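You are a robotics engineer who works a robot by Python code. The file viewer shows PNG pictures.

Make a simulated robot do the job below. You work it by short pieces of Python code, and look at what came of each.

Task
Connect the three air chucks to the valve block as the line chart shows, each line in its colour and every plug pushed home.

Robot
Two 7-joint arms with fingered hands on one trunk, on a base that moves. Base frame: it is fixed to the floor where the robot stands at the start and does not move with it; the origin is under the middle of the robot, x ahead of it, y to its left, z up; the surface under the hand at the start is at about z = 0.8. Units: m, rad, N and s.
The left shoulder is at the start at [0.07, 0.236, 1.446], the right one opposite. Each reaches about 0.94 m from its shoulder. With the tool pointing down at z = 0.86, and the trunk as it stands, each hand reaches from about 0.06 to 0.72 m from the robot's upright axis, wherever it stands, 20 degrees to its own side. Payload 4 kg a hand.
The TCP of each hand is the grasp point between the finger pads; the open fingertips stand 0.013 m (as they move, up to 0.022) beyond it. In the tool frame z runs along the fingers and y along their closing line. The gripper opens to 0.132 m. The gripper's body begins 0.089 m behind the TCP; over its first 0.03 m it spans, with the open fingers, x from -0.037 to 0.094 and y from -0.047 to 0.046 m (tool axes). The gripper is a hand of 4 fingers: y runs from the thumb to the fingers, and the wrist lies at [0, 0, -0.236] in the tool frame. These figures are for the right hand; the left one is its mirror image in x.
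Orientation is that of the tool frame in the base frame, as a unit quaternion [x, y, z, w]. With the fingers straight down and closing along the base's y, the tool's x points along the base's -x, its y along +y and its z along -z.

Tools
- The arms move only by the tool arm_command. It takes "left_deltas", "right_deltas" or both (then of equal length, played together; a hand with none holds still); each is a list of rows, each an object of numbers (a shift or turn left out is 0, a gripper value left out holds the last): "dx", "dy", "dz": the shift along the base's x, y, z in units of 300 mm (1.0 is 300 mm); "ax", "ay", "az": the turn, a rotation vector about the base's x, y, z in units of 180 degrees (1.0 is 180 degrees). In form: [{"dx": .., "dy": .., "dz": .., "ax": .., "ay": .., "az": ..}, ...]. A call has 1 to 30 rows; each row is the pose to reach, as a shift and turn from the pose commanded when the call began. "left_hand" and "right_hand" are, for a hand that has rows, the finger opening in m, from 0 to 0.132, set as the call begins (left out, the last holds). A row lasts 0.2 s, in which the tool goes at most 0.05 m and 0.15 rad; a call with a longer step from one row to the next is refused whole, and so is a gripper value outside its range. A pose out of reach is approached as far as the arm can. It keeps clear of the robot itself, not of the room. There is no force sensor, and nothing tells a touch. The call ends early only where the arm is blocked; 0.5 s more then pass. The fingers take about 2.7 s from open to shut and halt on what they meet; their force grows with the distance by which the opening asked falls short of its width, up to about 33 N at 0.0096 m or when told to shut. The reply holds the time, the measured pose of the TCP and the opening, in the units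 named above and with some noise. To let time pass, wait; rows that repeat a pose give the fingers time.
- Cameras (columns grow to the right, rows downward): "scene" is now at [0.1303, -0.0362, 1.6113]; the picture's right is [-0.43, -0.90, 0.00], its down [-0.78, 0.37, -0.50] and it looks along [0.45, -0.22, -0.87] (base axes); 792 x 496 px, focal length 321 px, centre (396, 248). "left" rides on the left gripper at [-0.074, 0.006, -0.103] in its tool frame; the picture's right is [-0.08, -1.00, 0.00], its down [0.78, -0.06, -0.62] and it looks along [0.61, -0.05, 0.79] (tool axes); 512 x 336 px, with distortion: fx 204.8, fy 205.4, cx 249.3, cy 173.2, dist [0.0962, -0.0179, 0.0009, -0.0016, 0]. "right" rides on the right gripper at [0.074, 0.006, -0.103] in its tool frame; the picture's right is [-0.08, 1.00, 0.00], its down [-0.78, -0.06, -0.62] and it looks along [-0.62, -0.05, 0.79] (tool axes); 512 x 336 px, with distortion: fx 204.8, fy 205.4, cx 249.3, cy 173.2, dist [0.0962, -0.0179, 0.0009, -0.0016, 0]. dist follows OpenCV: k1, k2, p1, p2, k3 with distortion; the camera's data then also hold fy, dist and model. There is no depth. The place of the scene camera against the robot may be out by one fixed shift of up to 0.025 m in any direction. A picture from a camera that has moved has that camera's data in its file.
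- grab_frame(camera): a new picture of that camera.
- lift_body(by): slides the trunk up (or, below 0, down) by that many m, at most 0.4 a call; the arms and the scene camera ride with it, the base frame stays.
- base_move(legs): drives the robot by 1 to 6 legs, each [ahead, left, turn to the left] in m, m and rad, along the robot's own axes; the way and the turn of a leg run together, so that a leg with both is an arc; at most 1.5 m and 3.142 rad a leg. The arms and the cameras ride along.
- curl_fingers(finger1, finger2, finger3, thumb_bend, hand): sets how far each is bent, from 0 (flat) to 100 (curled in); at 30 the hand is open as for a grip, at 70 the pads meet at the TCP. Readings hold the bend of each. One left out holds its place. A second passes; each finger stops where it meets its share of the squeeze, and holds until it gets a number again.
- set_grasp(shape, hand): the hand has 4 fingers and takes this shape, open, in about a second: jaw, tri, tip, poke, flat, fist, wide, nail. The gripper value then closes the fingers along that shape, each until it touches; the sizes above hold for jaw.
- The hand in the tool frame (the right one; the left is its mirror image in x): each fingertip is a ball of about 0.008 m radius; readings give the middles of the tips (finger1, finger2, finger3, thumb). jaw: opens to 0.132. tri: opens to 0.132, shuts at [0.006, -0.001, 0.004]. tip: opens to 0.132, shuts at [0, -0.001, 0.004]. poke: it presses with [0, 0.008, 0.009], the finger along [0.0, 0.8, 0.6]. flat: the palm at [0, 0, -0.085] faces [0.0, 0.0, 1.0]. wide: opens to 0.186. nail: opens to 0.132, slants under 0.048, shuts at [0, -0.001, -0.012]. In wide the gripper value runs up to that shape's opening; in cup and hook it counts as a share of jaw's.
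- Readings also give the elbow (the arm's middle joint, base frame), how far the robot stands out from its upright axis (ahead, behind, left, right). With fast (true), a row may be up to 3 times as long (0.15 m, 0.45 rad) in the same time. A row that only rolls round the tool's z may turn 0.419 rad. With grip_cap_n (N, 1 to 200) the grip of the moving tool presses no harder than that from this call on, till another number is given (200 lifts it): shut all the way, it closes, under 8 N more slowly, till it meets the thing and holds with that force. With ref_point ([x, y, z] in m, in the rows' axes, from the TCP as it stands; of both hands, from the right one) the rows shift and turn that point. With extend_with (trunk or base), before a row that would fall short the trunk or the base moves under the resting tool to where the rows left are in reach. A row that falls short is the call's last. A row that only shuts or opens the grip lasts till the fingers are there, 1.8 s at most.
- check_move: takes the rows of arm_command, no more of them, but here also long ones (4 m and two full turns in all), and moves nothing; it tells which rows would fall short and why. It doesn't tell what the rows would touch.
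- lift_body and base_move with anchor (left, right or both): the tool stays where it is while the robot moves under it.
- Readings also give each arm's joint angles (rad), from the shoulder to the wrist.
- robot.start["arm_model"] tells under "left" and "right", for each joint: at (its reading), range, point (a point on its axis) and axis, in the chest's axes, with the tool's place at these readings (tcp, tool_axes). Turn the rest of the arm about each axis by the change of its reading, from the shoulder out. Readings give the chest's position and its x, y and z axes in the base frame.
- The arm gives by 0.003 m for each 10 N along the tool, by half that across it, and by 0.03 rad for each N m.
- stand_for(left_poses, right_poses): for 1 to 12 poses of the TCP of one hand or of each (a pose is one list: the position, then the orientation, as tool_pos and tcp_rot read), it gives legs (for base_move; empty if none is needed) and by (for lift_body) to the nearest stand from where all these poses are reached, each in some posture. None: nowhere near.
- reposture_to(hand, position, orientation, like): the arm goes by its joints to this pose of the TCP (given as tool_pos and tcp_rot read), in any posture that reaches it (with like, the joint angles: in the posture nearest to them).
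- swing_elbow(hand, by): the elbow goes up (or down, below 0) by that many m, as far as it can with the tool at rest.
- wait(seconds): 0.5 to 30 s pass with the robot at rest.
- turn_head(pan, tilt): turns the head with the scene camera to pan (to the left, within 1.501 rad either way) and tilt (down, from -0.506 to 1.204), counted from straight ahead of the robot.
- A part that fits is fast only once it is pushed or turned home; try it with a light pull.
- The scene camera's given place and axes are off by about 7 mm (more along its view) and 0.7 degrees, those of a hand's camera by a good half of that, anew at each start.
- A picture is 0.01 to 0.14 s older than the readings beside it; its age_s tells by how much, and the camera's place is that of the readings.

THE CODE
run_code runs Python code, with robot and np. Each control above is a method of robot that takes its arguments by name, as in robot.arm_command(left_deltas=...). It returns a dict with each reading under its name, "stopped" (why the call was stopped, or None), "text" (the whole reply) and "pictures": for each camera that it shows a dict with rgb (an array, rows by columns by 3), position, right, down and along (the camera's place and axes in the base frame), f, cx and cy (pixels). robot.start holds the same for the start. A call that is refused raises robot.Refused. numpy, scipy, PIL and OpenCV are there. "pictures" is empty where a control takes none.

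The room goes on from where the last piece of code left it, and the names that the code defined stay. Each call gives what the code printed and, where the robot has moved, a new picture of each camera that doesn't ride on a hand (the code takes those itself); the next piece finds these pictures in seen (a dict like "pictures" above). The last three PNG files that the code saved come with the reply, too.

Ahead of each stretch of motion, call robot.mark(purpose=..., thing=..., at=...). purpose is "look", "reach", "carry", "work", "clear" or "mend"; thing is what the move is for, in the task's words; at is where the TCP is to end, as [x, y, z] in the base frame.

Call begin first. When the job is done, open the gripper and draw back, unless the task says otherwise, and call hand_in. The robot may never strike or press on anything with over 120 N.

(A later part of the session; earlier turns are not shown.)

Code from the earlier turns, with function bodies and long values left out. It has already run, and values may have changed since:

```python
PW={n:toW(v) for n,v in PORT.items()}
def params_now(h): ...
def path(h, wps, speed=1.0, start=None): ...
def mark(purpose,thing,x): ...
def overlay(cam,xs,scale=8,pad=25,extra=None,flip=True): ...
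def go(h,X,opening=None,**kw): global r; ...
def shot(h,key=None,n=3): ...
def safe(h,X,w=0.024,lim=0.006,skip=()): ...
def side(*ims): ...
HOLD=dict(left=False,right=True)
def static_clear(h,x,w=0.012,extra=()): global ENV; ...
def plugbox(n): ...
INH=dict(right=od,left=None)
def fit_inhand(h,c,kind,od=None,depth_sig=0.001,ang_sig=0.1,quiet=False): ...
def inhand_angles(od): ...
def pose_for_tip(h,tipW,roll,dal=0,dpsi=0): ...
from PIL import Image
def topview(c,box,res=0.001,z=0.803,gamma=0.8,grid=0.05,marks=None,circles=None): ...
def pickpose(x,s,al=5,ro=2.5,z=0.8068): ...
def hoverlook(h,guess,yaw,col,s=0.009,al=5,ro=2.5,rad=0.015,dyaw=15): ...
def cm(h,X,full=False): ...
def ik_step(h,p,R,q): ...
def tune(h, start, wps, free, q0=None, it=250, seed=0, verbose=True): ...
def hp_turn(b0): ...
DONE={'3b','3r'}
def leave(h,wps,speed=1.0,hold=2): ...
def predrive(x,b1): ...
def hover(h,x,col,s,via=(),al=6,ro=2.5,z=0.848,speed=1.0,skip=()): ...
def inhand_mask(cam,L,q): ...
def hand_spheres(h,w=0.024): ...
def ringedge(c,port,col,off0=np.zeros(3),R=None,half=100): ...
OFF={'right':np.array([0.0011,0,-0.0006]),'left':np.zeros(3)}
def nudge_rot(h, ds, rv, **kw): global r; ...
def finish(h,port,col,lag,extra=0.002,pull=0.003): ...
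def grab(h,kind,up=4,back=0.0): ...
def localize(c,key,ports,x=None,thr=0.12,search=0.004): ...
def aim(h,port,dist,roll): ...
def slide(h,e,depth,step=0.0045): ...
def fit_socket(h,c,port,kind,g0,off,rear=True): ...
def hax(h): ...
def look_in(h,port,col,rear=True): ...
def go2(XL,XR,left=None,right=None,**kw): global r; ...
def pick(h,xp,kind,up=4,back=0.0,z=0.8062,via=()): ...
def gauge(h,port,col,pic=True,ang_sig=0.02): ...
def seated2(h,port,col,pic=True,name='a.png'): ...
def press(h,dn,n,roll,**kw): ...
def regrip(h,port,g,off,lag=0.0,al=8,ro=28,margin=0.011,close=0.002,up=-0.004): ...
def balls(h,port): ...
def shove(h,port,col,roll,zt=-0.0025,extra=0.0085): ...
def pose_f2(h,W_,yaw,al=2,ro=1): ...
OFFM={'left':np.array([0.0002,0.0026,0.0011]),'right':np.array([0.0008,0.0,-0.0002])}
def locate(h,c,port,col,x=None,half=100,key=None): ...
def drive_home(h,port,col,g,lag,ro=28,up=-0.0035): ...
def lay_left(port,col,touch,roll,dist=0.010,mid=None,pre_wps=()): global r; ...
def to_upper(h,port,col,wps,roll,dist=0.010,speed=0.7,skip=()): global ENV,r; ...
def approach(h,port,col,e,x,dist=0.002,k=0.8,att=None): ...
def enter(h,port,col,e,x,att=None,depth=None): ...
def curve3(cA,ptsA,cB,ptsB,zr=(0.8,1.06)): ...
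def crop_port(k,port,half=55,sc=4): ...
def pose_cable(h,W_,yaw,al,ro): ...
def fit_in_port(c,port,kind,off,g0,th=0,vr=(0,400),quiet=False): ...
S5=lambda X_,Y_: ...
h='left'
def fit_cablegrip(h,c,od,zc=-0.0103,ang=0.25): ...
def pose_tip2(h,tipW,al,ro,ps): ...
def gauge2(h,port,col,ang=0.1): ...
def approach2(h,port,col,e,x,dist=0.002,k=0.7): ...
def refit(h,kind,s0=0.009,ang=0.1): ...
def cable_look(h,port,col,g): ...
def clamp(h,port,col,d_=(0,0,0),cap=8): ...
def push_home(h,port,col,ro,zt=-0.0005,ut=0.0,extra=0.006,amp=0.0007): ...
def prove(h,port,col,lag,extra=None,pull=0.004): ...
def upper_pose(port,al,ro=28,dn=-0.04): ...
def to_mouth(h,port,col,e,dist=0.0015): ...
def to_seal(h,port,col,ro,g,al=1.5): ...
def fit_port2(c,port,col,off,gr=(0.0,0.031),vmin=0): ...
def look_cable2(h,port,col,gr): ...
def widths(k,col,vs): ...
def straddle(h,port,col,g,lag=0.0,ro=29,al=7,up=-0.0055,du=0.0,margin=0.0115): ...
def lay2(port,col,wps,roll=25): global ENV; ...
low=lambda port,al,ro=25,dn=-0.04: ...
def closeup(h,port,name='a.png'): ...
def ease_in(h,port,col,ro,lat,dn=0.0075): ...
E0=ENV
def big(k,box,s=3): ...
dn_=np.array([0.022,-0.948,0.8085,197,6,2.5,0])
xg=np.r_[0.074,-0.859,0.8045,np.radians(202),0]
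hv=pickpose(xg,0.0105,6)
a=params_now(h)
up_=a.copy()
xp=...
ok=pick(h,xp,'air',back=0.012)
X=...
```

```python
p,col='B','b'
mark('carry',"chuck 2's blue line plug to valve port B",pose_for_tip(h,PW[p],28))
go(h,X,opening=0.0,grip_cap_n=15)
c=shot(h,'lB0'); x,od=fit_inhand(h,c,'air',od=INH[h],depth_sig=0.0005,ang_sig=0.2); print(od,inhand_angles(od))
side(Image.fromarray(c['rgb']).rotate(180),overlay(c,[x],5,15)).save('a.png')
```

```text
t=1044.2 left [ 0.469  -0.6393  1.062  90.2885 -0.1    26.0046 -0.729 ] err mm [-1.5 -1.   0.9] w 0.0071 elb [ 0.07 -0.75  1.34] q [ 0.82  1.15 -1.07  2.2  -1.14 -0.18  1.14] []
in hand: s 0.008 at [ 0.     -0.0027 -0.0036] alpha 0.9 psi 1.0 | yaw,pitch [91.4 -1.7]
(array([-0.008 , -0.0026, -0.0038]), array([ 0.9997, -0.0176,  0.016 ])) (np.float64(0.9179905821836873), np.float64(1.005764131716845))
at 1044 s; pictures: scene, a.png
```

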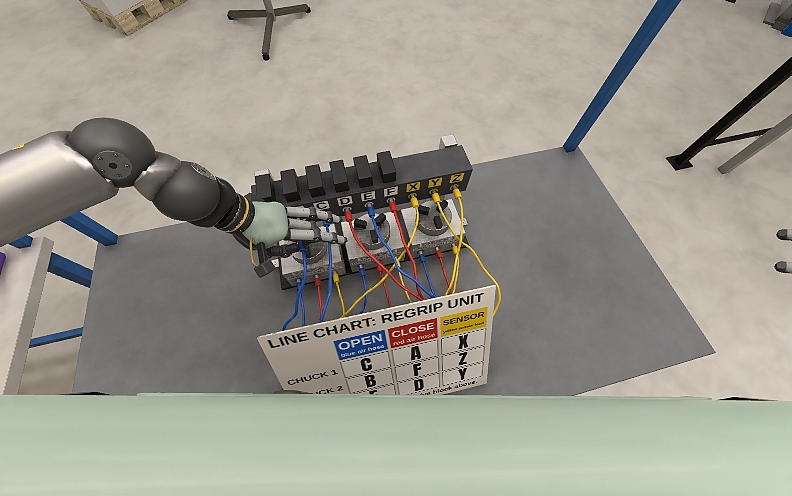

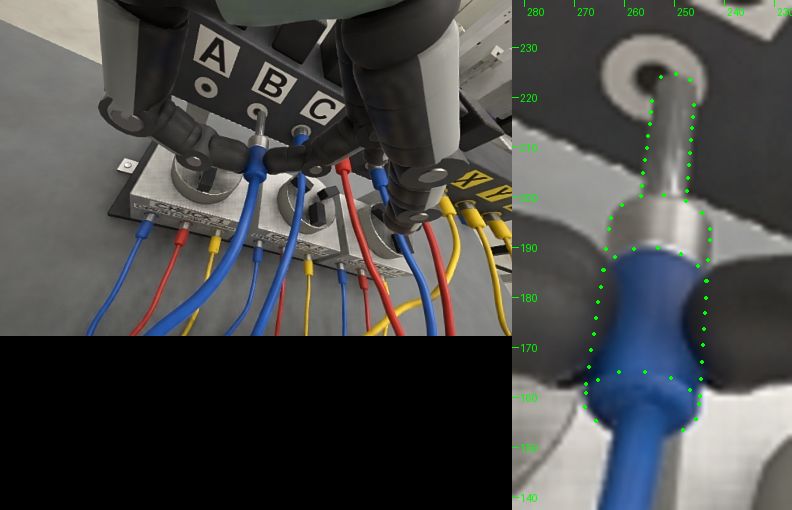

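```python
INH[h]=od
pre=pose_for_tip(h,PW[p]+[0,-0.011,-0.001]-np.array([0.0003,0.0025,0.0005]),28,0.0); print(static_clear(h,pre,0.01))
go(h,path(h,[pre],speed=0.5)); OFF[h]=OFFM[h].copy(); e,off,x,c=gauge(h,p,col,ang_sig=0.2); print(off)
```

```text
bar:plug 13, plugD:f3 23, plugC:f3 25, solenoids:box 37, plugE:f3 61
t=1045.2 left [ 0.4695 -0.6242  1.039  89.697   0.8525 28.396   1.0058] err mm [-0.2  0.6 -0.7] w 0.0071 elb [ 0.07 -0.75  1.33] q [ 0.76  1.14 -1.09  2.12 -1.04 -0.18  0.99] []
in hand: s 0.008 at [ 0.     -0.0026 -0.0037] alpha 1.3 psi 0.9 | yaw,pitch [89.4 -0.3]
rings ['A', 'B'] off [1.  2.2 0.4] sd [0.1 0.5 0.3] res 0.1
l271 tip-port mm [  1.1 -10.6  -2. ]
[0.001  0.0022 0.0004]
at 1045 s; pictures: scene, a.png
```

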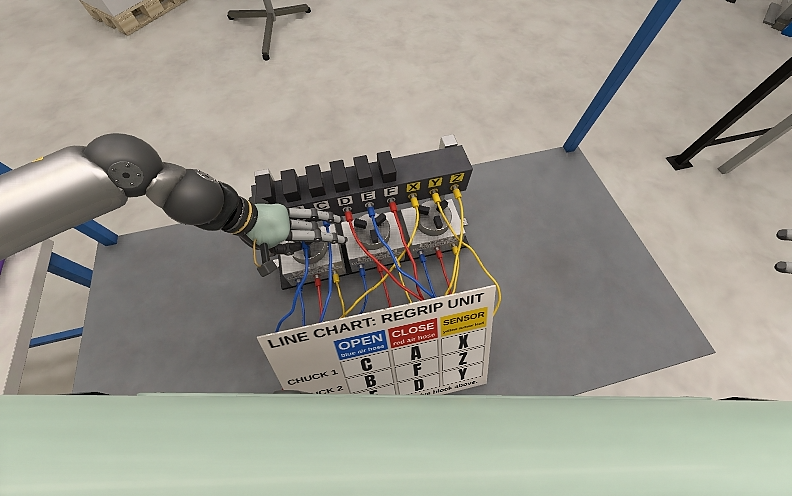

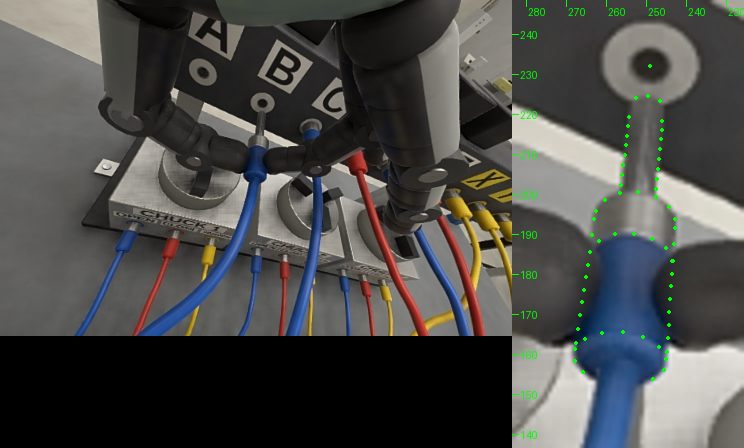

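```python
mark('work',"push the blue plug into valve port B",pose_for_tip(h,PW[p]+[0,0.026,0],28))
od=INH[h]
e,off,x,c=to_mouth(h,p,col,e-np.array([0.0003,0,0.0002]))
```

```text
t=1046.1 left [ 0.4702 -0.6131  1.04   89.6994  1.0025 28.319   1.0058] asked [ 0.  10.8  0.5] moved [ 0.7 11.1  1. ] w 0.0071 None []
in hand: s 0.0079 at [ 0.     -0.0027 -0.0036] alpha -0.5 psi 0.9 | yaw,pitch [90.3  1.4]
rings ['A', 'B'] off [0.2 2.3 0.3] sd [0.1 0.4 0.3] res 0.3
l272 tip-port mm [0.1 0.6 0.3]
with bias [-0.7 -1.1  2. ]
at 1046 s; pictures: scene, a.png
```

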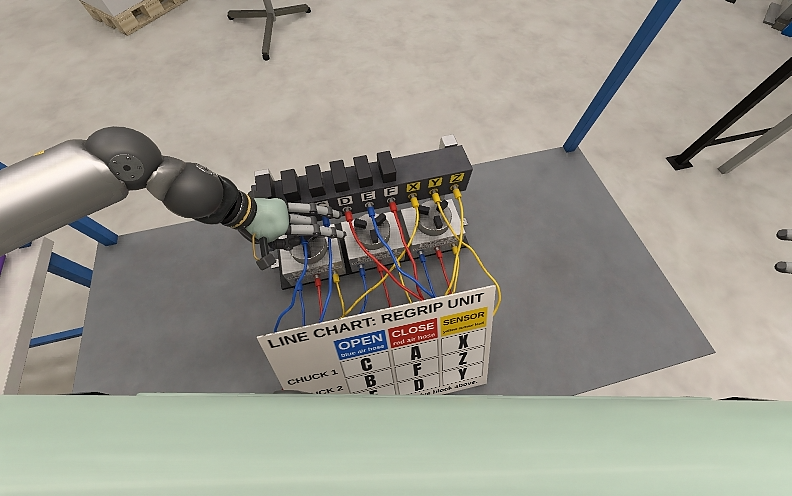

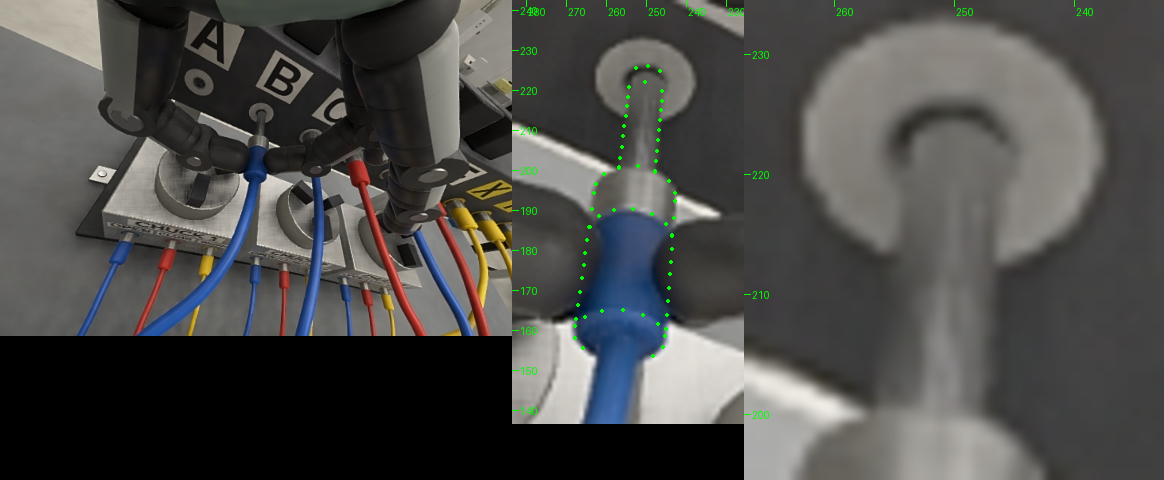

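```python
INH[h]=od
g,lag=ease_in(h,p,col,28,[0.0002,0,-0.0005])
if g<0.0265 and lag<0.003: g=to_seal(h,p,col,28,g)
```

```text
t=1047.4 left [ 0.4702 -0.6072  1.0383 89.7679  0.8902 28.2399  1.0058] asked [ 0.2  7.5 -0.5] moved [-0.   5.9 -1.8] w 0.0068 None []
rings ['A', 'B'] off [0.7 3.  1.4] sd [0.1 0.5 0.4] res 0.1
l273 B gap mm 25.4 q 0.88 | G [  0.8 -44.1  -1.2] balls [ -2.3 -44.3   5.4]
lag 1.6 [[-0.0223, 0.0779, 0.0043], [0.0004, 0.0099, -0.0111], [0.0236, 0.078, 0.0041], [0.0003, -0.0144, -0.0135]]
t=1048.6 [ 0.4705 -0.6006  1.0396 90.7053  1.1218 27.8032  1.0058] asked [-0.3  7.4  0.2] moved [0.3 6.7 1.4] None
rings ['A', 'B'] off [0.5 2.9 0.4] sd [0.1 0.5 0.4] res 0.2
l274 B gap mm 18.6 q 0.82 | G [  0.9 -37.6  -0.9] balls [ -2.1 -37.7   5.8]
[[-0.0223, 0.0779, 0.0043], [0.0004, 0.0099, -0.0111], [0.0236, 0.078, 0.0041], [0.0003, -0.0144, -0.0135]] bar:f3 4, solenoids:f3 14, plugC:f2 15, plugC:f2 15, plugD:f3 21
at 1049 s; pictures: scene, a.png, b.png
```

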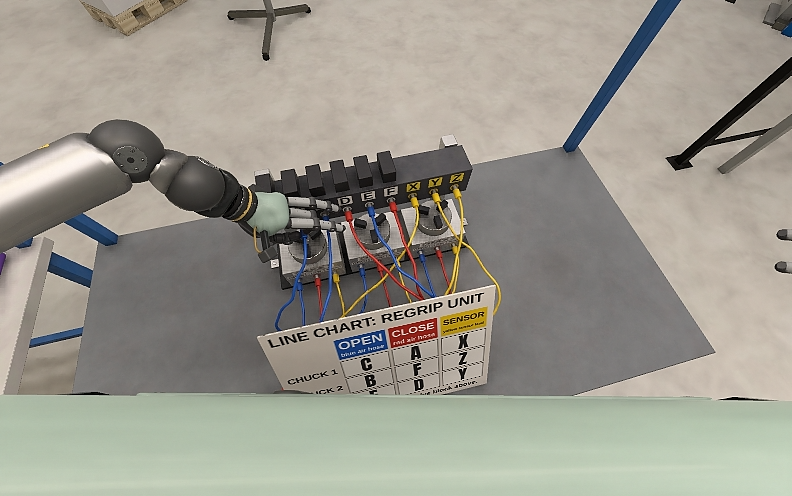

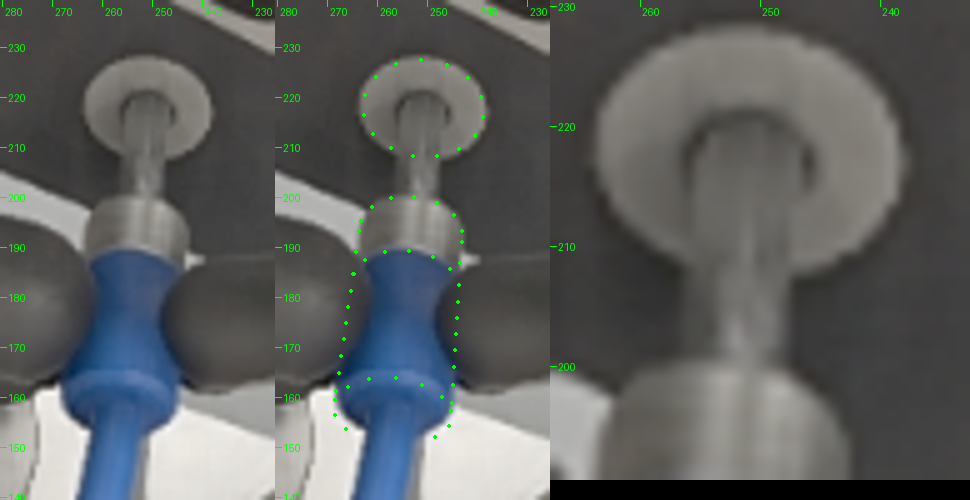

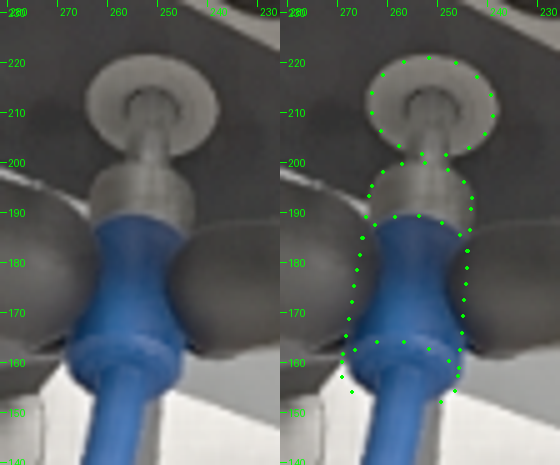

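```python
OFF[h]=np.array([0.0004,0.0027,0.0006])
xx,o,d=straddle(h,p,col,0.0188,0.0,ro=29,up=-0.0078,du=-0.0035)
```

```text
t=1051.3 left [ 0.4691 -0.6195  1.0259 89.8538  7.17   29.2718  1.    ] err mm [0.2 2.5 0.2] w 0.0223 elb [ 0.06 -0.77  1.34] q [ 0.67  1.18 -1.09  2.16 -0.88 -0.3   0.93] []
rings ['A', 'B'] off [0.4 2.1 0.3] sd [0.1 0.6 0.3] res 0.5
l275 B gap mm 20.8 q 0.64 | G [ -0.5 -56.5 -14.6] balls [ -3.7 -57.4  -8.1]
coarse 13.8 [92.  8.] | rear [ -0.  -46.1  -3.7] gap 17.3 yaw,pitch [90.2  4.4] sd [0.3 0.8 0.5]
rear in tool mm [ 11.5   2.9 -12. ] dir [1.   0.01 0.05]
widths [(247.4, 9.6), (249.6, 10.0), (252.5, 10.8), (255.6, 11.4), (259.3, 12.2), (263.9, 13.3)]
at 1051 s; pictures: scene, a.png
```

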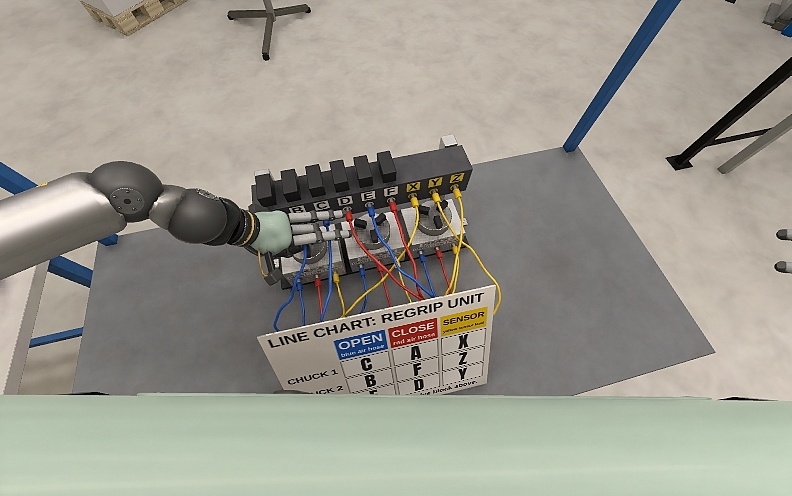

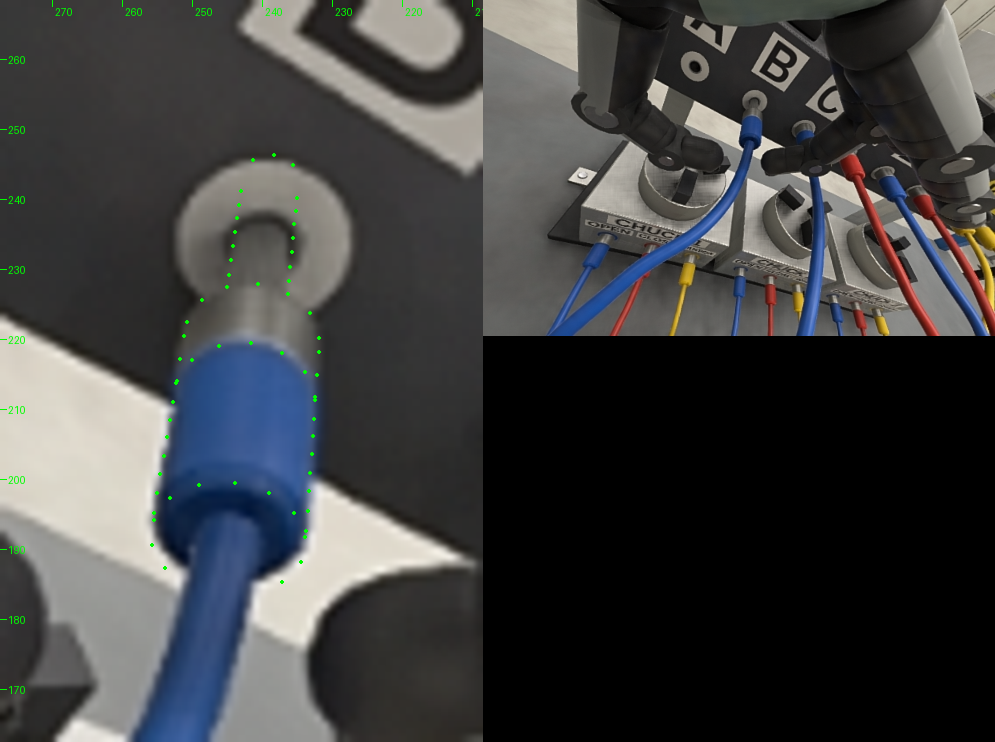

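```python
ey,ez=hax(h)
sep,g=clamp(h,p,col,0.0042*ey+0.002*ez+np.array([0,0.0005,0]))
```

```text
t=1052.4 left [ 0.4722 -0.62    1.0291 89.9251  7.1175 29.1809  1.    ] asked [2.7 0.5 3.8] moved [ 3.1 -0.5  3.2] w 0.0039 None []
tips [ 0.0002  0.0081 -0.0101] [ 0.0001 -0.0123 -0.012 ] sep 20.4
rings ['A', 'B'] off [-0.4  2.9  0.9] sd [0.1 0.6 0.3] res 0.3
l276 B gap mm 22.2 q 0.65 | G [  1.8 -56.2 -10.8] balls [ -1.4 -57.1  -4.3]
at 1053 s; pictures: scene, a.png
```

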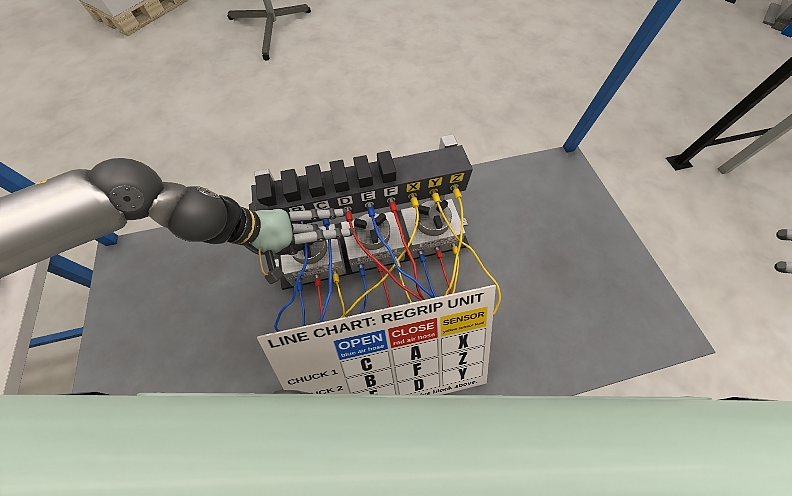

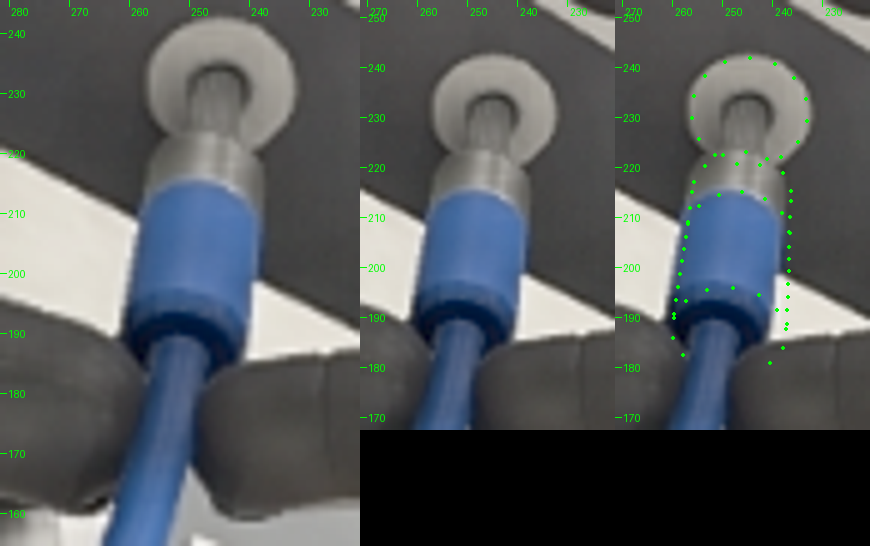

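```python
g,lag=push_home(h,p,col,29,zt=0.0003,extra=0.007)
```

```text
t=1055.2 left [ 0.4731 -0.5971  1.033  89.7813  6.9602 29.1498  1.    ] asked [ 1.4 28.3  4.6] moved [ 0.9 22.8  3.9] w 0.0013 None []
rings ['A', 'B'] off [-0.1  1.8  0.6] sd [0.1 0.5 0.3] res 0.4
l277 B gap mm 0.4 q 0.77 | G [  3.  -34.5  -7.3] balls [ -0.2 -35.4  -0.7]
lag 5.5 [[-0.0234, 0.0765, 0.0046], [0.0002, 0.0081, -0.0101], [0.0226, 0.0867, -0.0003], [0.0007, -0.0126, -0.0115]] bar:f3 5, plugC:f2 11, plugC:f2 11, solenoids:f3 16, plugD:f3 25
at 1055 s; pictures: scene, a.png
```

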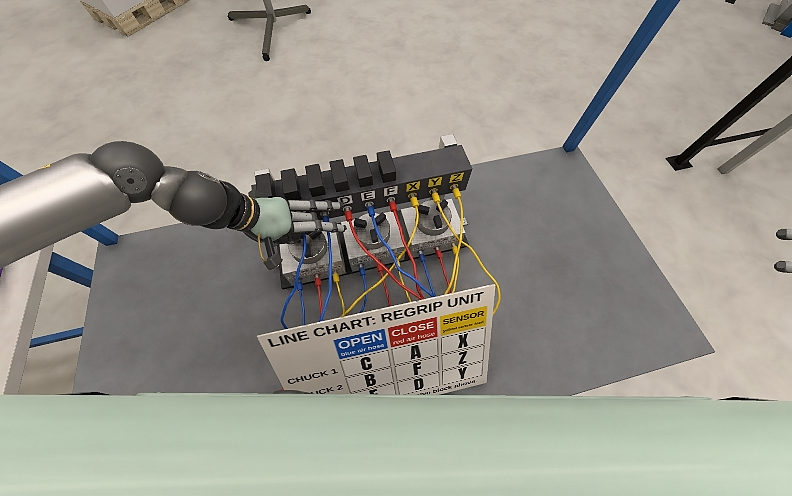

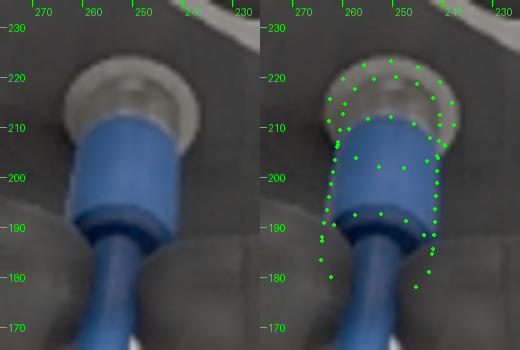

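```python
g=prove(h,p,col,lag); print(g,sorted(DONE))
PB=[plugbox(n) for n in DONE]; ENV=E0+PB
xg=np.r_[0.030,-0.948,0.8045,np.radians(194),0]; hv=pickpose(xg,0.0105,6); hv[2]=0.848
a=params_now(h); ro=np.radians(a[5]); w1=a.copy(); w1[:3]+=np.array([-np.sin(ro),0,np.cos(ro)])*0.035+[0,-0.006,0]
wps=[[0.40,-0.635,1.095,96,6,22,0],[0.27,-0.68,1.07,115,2,10,0],[0.14,-0.79,1.00,153,2,4,0],[0.05,-0.91,0.91,185,6,3,0],list(hv)]
W_=tune(h,w1,wps,[[5,3,5],[12,8,10],[12,8,10],[8,6,6],[0,0,0]],it=150)
X=leave(h,W_); print(cm(h,X), safe(h,X,0.024,lim=0.003))
```

```text
t=1056.7 left [ 0.4733 -0.5995  1.0344 89.8459  7.3305 29.2566  1.    ] asked [ 0.  -9.5  0. ] moved [ 0.2 -2.4  1.4] w 0.0012 None []
rings ['A', 'B'] off [-0.3  1.9 -0.9] sd [0.1 0.5 0.3] res 0.6
l278 B gap mm 0.4 q 0.75 | G [  3.  -36.7  -7.2] balls [ -0.2 -37.7  -0.7]
[[-0.0234, 0.0765, 0.0046], [0.0002, 0.0081, -0.0101], [0.0229, 0.0889, -0.0011], [0.0007, -0.0126, -0.0115]]
0.0004000000000000015 ['1b', '1r', '1y', '2b', '2r', '2y', '3b', '3r', '3y', 'B', 'C', 'D', 'E', 'F', 'X', 'Y', 'Z']
cost 0.05 its 149
[[95, 6, 22], [110, -1, 9], [152, 0, 3], [185, 6, 1], [194, 6, 2]]
CM: every row is in reach
rows 21 ikerr 0.0 q [ 0.34  1.57 -2.16  1.85  0.25 -0.38  2.01] elb [-0.   -0.87  1.42] | plugB:thumb@0 4, bar:f3@0 9, plugC:f2@0 10, solenoids:f3@0 20
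True True
at 1057 s; pictures: scene, a.png
```

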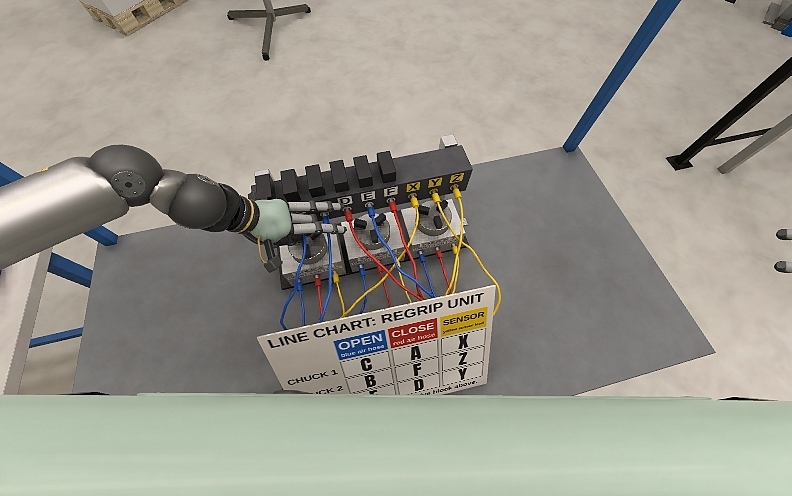

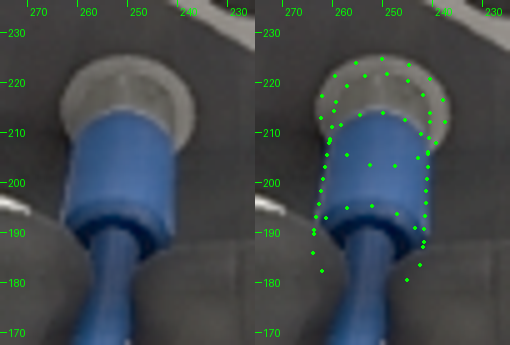

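```python
mark('reach',"chuck 1's red line, free plug",np.r_[hv[:2],0.806])
go(h,X,opening=0.024,grip_cap_n=200)
x,xp=hoverlook(h,xg[:2],194,'r',0.0105,6,2.5,0.04,25)
```

```text
t=1062.7 left [  0.0197  -0.9515   0.8472 193.7315   6.0288   2.2968   0.    ] err mm [-0.1 -1.  -0.8] w 0.0238 elb [-0.01 -0.87  1.42] q [ 0.33  1.58 -2.15  1.85  0.24 -0.38  2.  ] []
plug [ 0.0349 -0.9462  0.8045] yaw 196.0 | coarse [ 0.032  -0.9475] 194 score 12.8 sd [0.37 0.18]
pick [  0.0249  -0.9491   0.8068 196.0213   6.       2.5      0.    ] now [  0.0197  -0.9515   0.8472 193.7315   6.0288   2.2968   0.    ]
at 1063 s; pictures: scene, a.png
```

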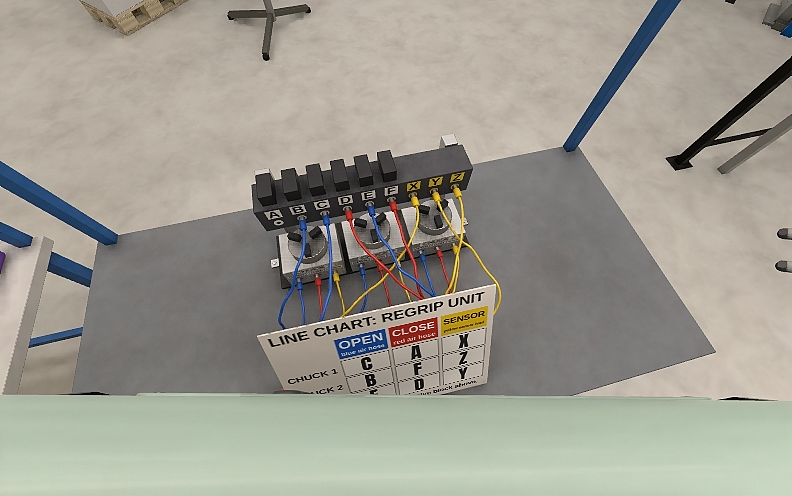

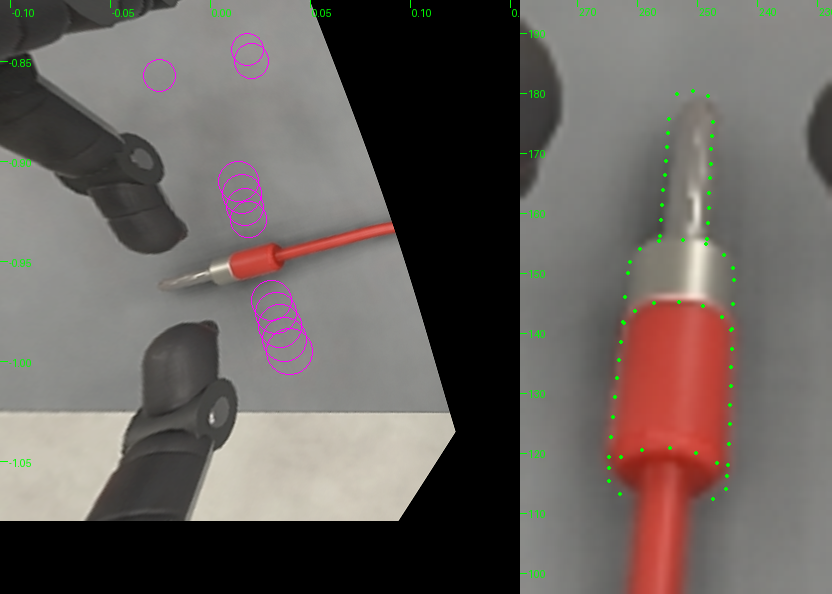

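```python
ok=pick(h,xp,'air',back=0.012); print(ok)
if ok:
    x,od=refit(h,'air',0.007)
    end=pose_for_tip(h,PW['A']+[0,-0.025,0.020],26,-1); print(np.round(end,3))
    wps=[[0.05,-0.87,0.885,178,6,4,0],[0.075,-0.73,0.945,145,6,8,0],[0.18,-0.645,1.02,115,5,15,0],[0.32,-0.645,1.07,96,3,22,0],list(end)]
    W_=tune(h,params_now(h),wps,[[8,3,5],[12,6,8],[8,4,6],[3,2,3],[0,0,0]],it=120)
    X=path(h,W_); print(cm(h,X), safe(h,X,0.012))
```

```text
CM: every row is in reach
rows 3 ikerr 0.0001 q [ 0.32  1.44 -2.15  1.73  0.24 -0.39  2.12] elb [ 0.01 -0.86  1.37] | bench2:f3@0 186, chart:cam@2 248, gusset:cam@2 333, plate:cam@2 391
t=1063.8 left [  0.0259  -0.9485   0.8067 196.2233   5.8077   2.477    0.    ] err mm [1.  0.6 0.5] w 0.0244 elb [ 0.01 -0.86  1.37] q [ 0.31  1.45 -2.14  1.74  0.26 -0.38  2.12] []
t=1065.7 left [  0.0254  -0.9469   0.8072 196.2787   5.7204   3.196    0.    ] asked [0 0 0] moved [-0.5  1.6  0.4] w 0.0091 None []
t=1067.5 left [  0.038   -0.9458   0.8381 196.1969   5.8171   2.4704   0.    ] asked [11.5  3.4 32. ] moved [12.5  1.1 30.9] w 0.0088 None []
in hand: s 0.0046 at [ 0.     -0.0033 -0.0038] alpha 3.1 psi -2.4 | yaw,pitch [-166.1    2.8]
[[-0.0228, 0.0903, -0.002], [0.0002, 0.0105, -0.0112], [0.0228, 0.0881, -0.0011], [0.0003, -0.0163, -0.0131]] [13.0, 73.0, 16.0, 55.0]
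True
in hand: s 0.0046 at [ 0.     -0.0033 -0.0038] alpha 3.0 psi -2.4 | yaw,pitch [-166.1    2.9]
in hand: s 0.0047 at [ 0.     -0.0033 -0.0039] alpha 3.0 psi -2.3 | yaw,pitch [-166.     2.9]
in hand: s 0.0047 at [ 0.     -0.0033 -0.0039] alpha 3.1 psi -2.3 | yaw,pitch [-166.     2.9]
[ 0.423 -0.64   1.061 90.     2.051 26.    -2.323]
cost 0.03 its 119
[[178, 6, 4], [145, 6, 8], [115, 5, 15], [96, 3, 22], [90, 2, 26]]
CM: every row is in reach
rows 18 ikerr 0.0 q [ 0.84  1.3  -1.16  2.23 -1.02 -0.14  1.08] elb [ 0.04 -0.78  1.38] | bar:plug@17 25, table:plug@0 39, plugB:plug@17 41, solenoids:plug@16 48
True True
at 1068 s; pictures: scene, a.png
```

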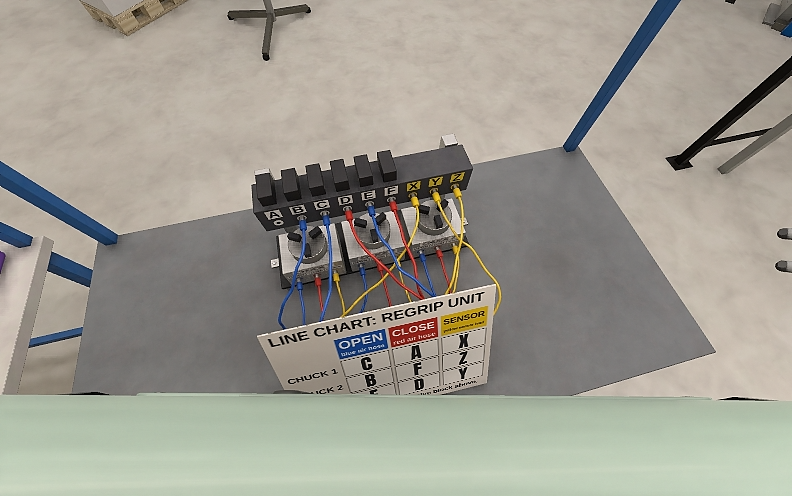

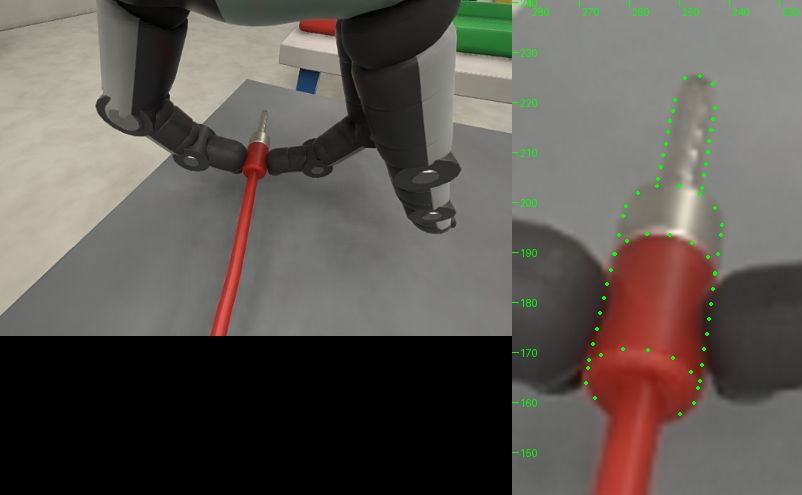

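```python
p,col='A','r'
mark('carry',"chuck 1's red line plug to valve port A",pose_for_tip(h,PW[p],28))
go(h,X,opening=0.0,grip_cap_n=15)
c=shot(h,'lA0'); x,od=fit_inhand(h,c,'air',od=INH[h],depth_sig=0.0005,ang_sig=0.2); print(od,inhand_angles(od))
side(Image.fromarray(c['rgb']).rotate(180),overlay(c,[x],5,15)).save('a.png')
```

```text
t=1071.7 left [ 0.4203 -0.6401  1.0628 89.9557  1.9256 26.1415 -2.3232] err mm [-2.7 -0.4  1.4] w 0.0072 elb [ 0.04 -0.78  1.38] q [ 0.8   1.31 -1.13  2.23 -1.   -0.14  1.06] []
in hand: s 0.006 at [ 0.     -0.0027 -0.0038] alpha -3.5 psi -1.4 | yaw,pitch [93.2  4.5]
(array([-0.0059, -0.0029, -0.0034]), array([ 0.9978,  0.0243, -0.0609])) (np.float64(-3.492754104848143), np.float64(-1.3925915560411002))
at 1074 s; pictures: scene, a.png
```

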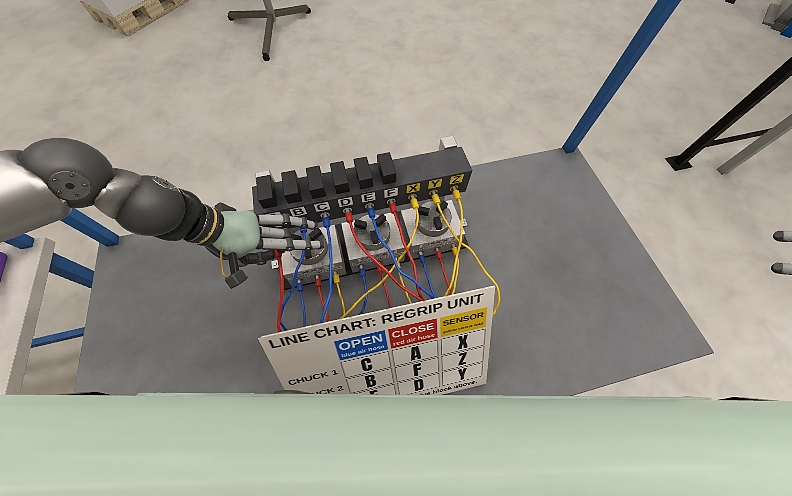

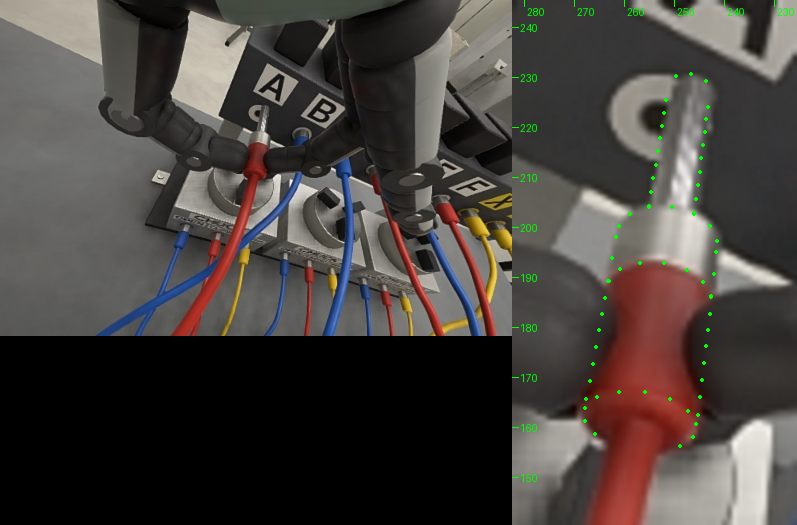

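```python
INH[h]=od
for dn in(0.0,0.008): print(static_clear(h,pose_for_tip(h,PW[p]+[0,dn,-0.001],28,1.5),0.010))
pre=pose_for_tip(h,PW[p]+[0,-0.011,-0.001]-np.array([0.0003,0.0025,0.0005]),28,1.5); print(pre,static_clear(h,pre,0.01))
X=path(h,[pre],speed=0.5)
if cm(h,X) and safe(h,X,0.01,lim=0.008):
    go(h,X); OFF[h]=OFFM[h].copy(); e,off,x,c=gauge(h,p,col,ang_sig=0.2); print(off)
```

```text
bar:plug -0, plugC:f3 20, plugB:f2 22, solenoids:f3 25, postL:plug 55
bar:plug -8, solenoids:f3 17, plugB:f2 18, plugC:f3 20, postL:plug 47
[ 0.4218 -0.6264  1.0397 90.     -1.9928 28.     -1.3926] bar:plug 13, plugC:f3 22, plugB:f3 23, solenoids:f3 38, plugD:f3 61
CM: every row is in reach
rows 3 ikerr 0.0002 q [ 0.79  1.25 -1.15  2.09 -1.   -0.04  0.95] elb [ 0.05 -0.77  1.37] | bar:plug@2 13, plugC:f3@2 22, plugB:f3@2 23, solenoids:f3@2 38
t=1075.4 left [ 0.4241 -0.6253  1.0379 90.1983 -1.7026 28.1056 -1.3926] err mm [ 2.2  1.1 -1.7] w 0.0068 elb [ 0.05 -0.77  1.37] q [ 0.78  1.26 -1.14  2.1  -0.99 -0.05  0.95] []
in hand: s 0.006 at [ 0.     -0.0031 -0.0038] alpha -3.3 psi -2.2 | yaw,pitch [90.3  1.7]
rings ['A'] off [-0.7  2.2 -0. ] sd [0.3 1.  0.7] res 0.1
l279 tip-port mm [  0.7 -10.2  -1.8]
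[-0.0007  0.0022 -0.    ]
at 1076 s; pictures: scene, a.png
```

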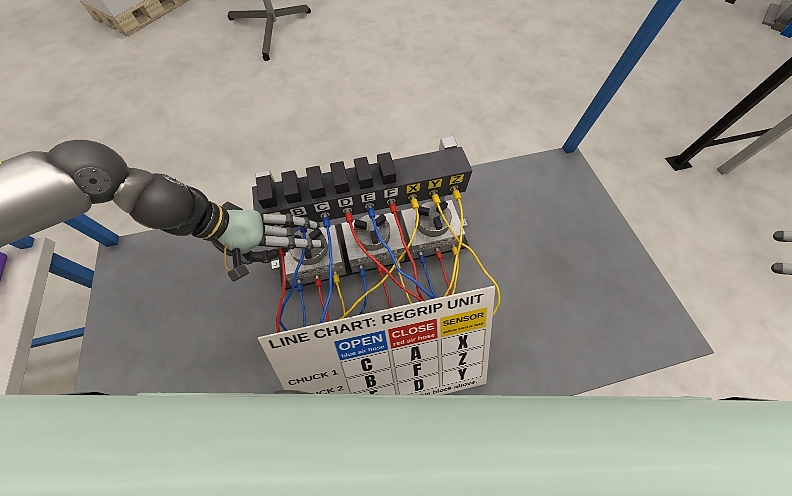

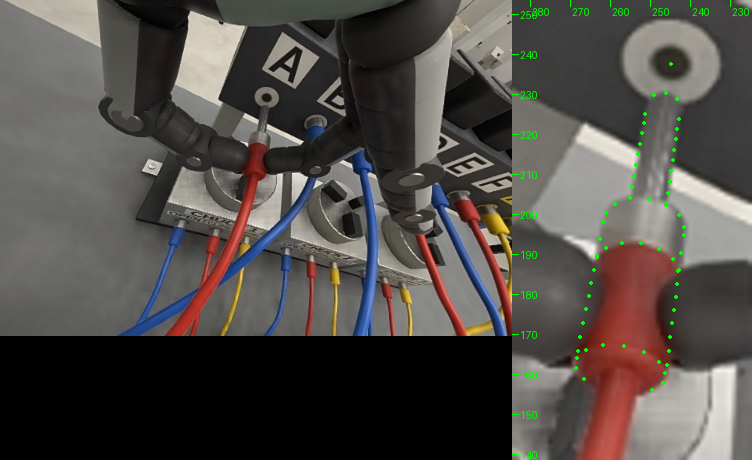

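```python
mark('work',"push the red plug into valve port A",pose_for_tip(h,PW[p]+[0,0.026,0],28))
od=INH[h]
e,off,x,c=to_mouth(h,p,col,e-np.array([0.0003,0,0.0]))
```

```text
t=1077.4 left [ 0.4245 -0.6155  1.0385 90.2981 -1.7377 28.0497 -1.3926] asked [ 0.4 10.4  0.1] moved [0.4 9.8 0.6] w 0.0065 None []
in hand: s 0.0061 at [ 0.     -0.0028 -0.0037] alpha -5.5 psi -2.1 | yaw,pitch [91.5  3.7]
rings ['A'] off [-0.9  2.6  0.5] sd [0.3 1.  0.7] res 0.1
l280 tip-port mm [ 0.  -0.2  1.1]
with bias [-0.8 -1.9  2.8]
at 1078 s; pictures: scene, a.png
```

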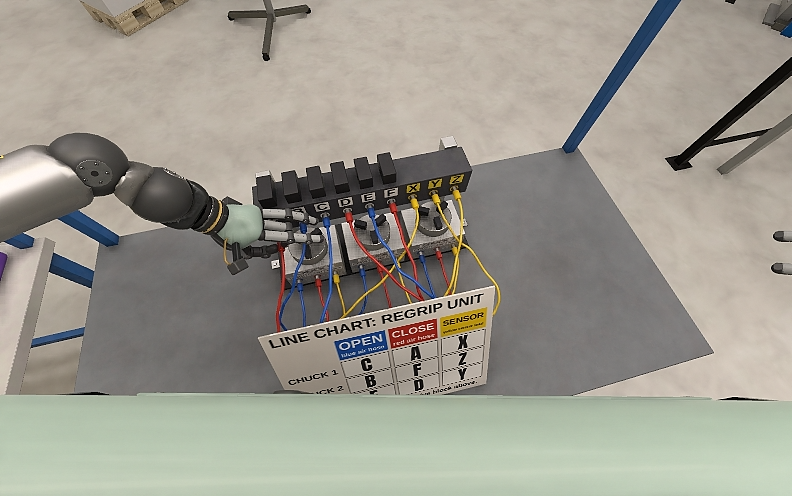

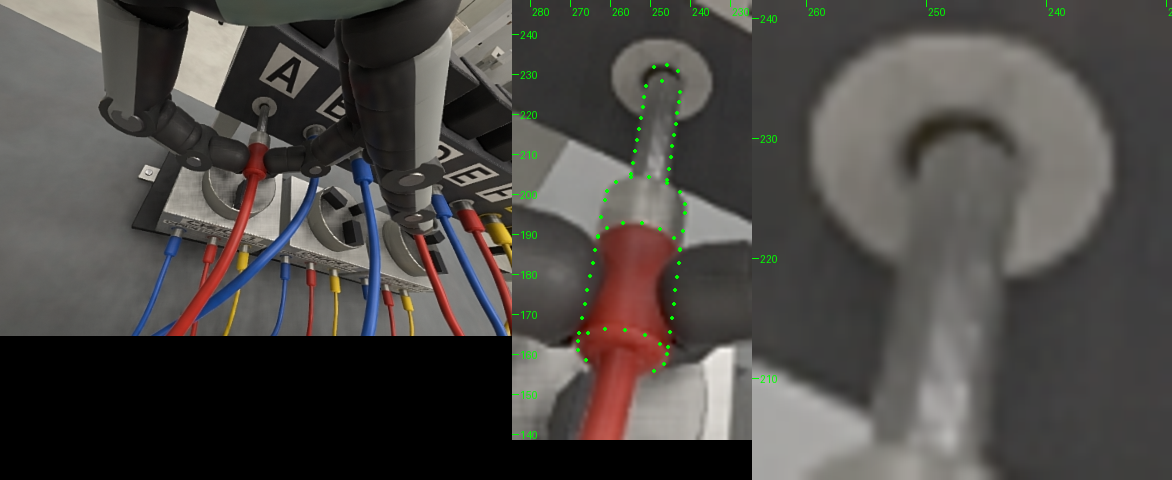

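```python
INH[h]=od
g,lag=ease_in(h,p,col,28,[0.0001,0,-0.0009],dn=0.008)
if g<0.0265 and lag<0.003: g=to_seal(h,p,col,28,g,al=0.5)
```

```text
t=1078.9 left [ 0.4237 -0.6081  1.0377 90.3723 -1.7921 28.0046 -1.3926] asked [ 0.1  8.  -0.9] moved [-0.8  7.4 -0.8] w 0.0062 None []
rings ['A'] off [0.1 2.6 0.7] sd [0.4 0.9 0.8] res 0.1
l281 A gap mm 26.6 q 0.83 | G [  1.7 -45.8  -2.5] balls [ -1.4 -45.6   4.1]
lag 0.6 [[-0.0228, 0.0839, 0.0025], [0.0006, 0.0102, -0.011], [0.0228, 0.0771, 0.0038], [0.0, -0.0148, -0.0124]]
at 1079 s; pictures: scene, a.png
```

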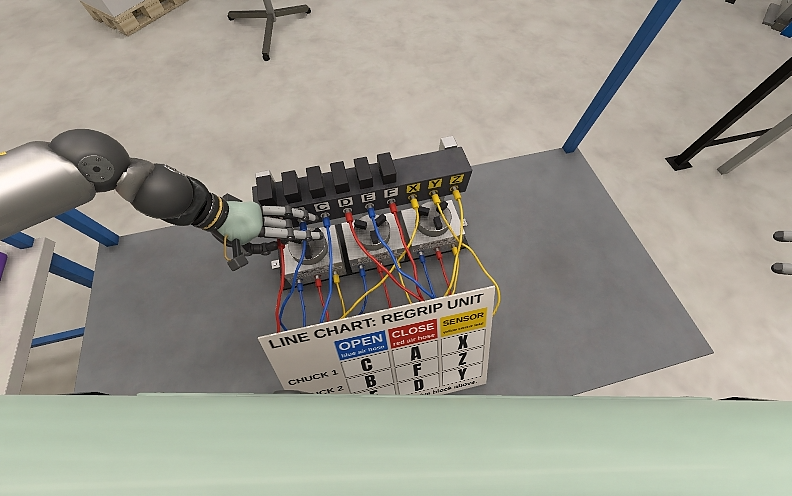

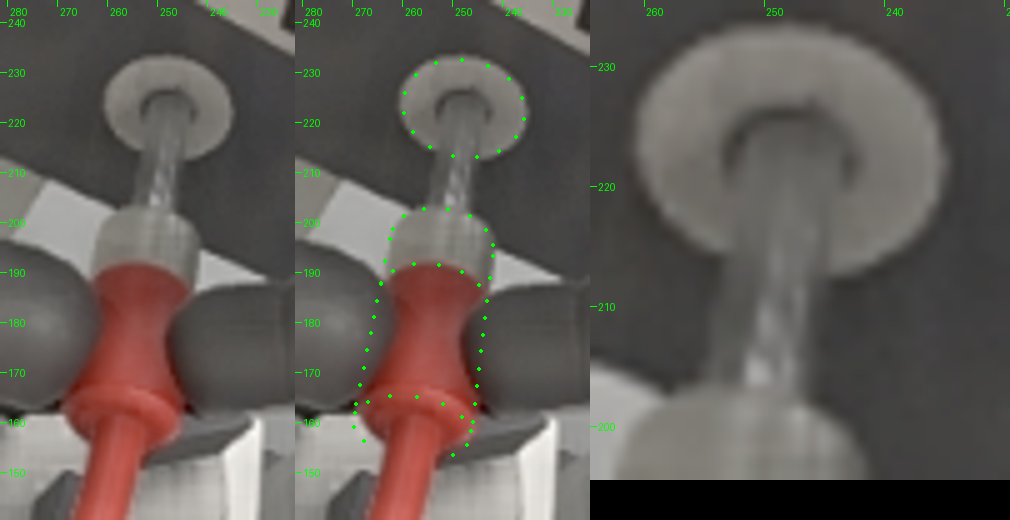

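```python
g=to_seal(h,p,col,28,0.0258,al=0.5)
```

```text
t=1080.3 [ 0.4235 -0.601   1.0397 87.7647  1.124  27.8475 -1.3926] asked [-1.2  7.8  1.5] moved [-0.2  7.3  1.9] None
rings ['A'] off [-1.   2.1 -0.1] sd [0.4 0.9 0.8] res 0.1
l282 A gap mm 19.2 q 0.76 | G [  0.4 -38.9  -1.3] balls [ -2.7 -38.9   5.3]
[[-0.0228, 0.0839, 0.0025], [-0.0003, 0.0088, -0.0114], [0.0228, 0.0771, 0.0038], [0.0, -0.0148, -0.0124]] bar:f3 5, solenoids:f3 14, plugB:f2 16, plugB:f2 16, plugC:f3 20
at 1080 s; pictures: scene, b.png
```

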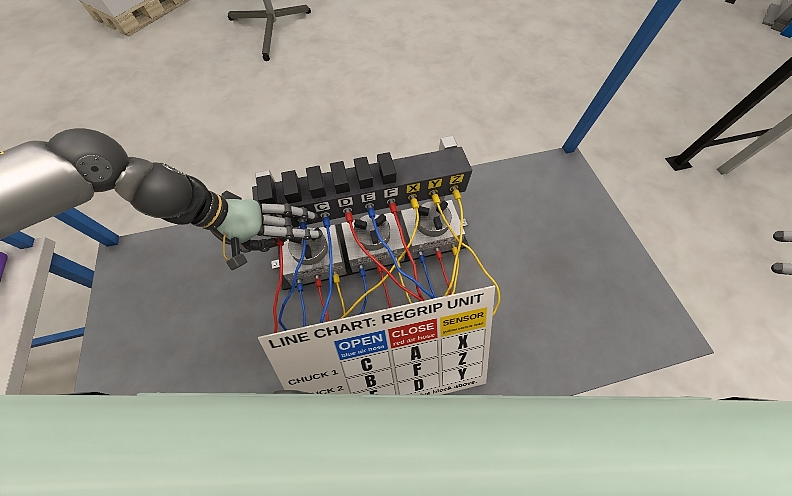

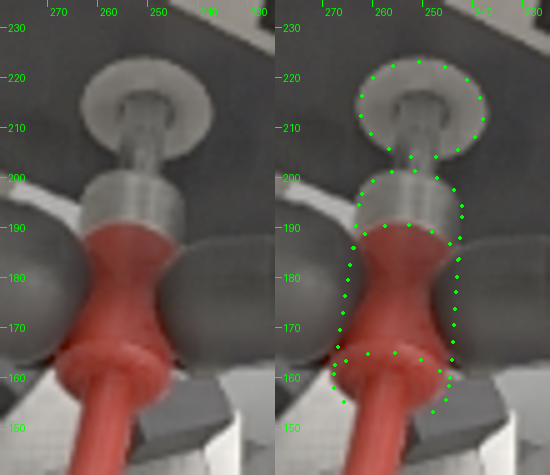

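```python
OFF[h]=np.array([-0.0002,0.0026,0.0005])
xx,o,d=straddle(h,p,col,0.019,0.0,ro=29,up=-0.0073,du=-0.0015)
```

```text
t=1083.2 left [ 0.4226 -0.6209  1.0248 90.0749  7.2663 29.16    1.    ] err mm [-0.9  1.1 -1.5] w 0.0216 elb [ 0.04 -0.79  1.37] q [ 0.68  1.32 -1.16  2.17 -0.77 -0.21  0.85] []
rings ['A'] off [0.2 2.6 1.3] sd [0.4 1.1 0.6] res 0.1
l283 A gap mm 22.2 q 0.57 | G [  0.8 -57.4 -14.8] balls [ -2.4 -58.3  -8.3]
coarse 14.0 [92. 10.] | rear [ -0.2 -46.2  -3.6] gap 17.3 yaw,pitch [89.8  4.1] sd [0.3 0.7 0.5]
rear in tool mm [ 12.5   1.8 -12.8] dir [1.   0.02 0.07]
widths [(249.4, 9.7), (251.6, 10.2), (254.3, 10.8), (256.9, 12.2), (260.5, 13.6), (264.7, 13.5)]
at 1083 s; pictures: scene, a.png
```

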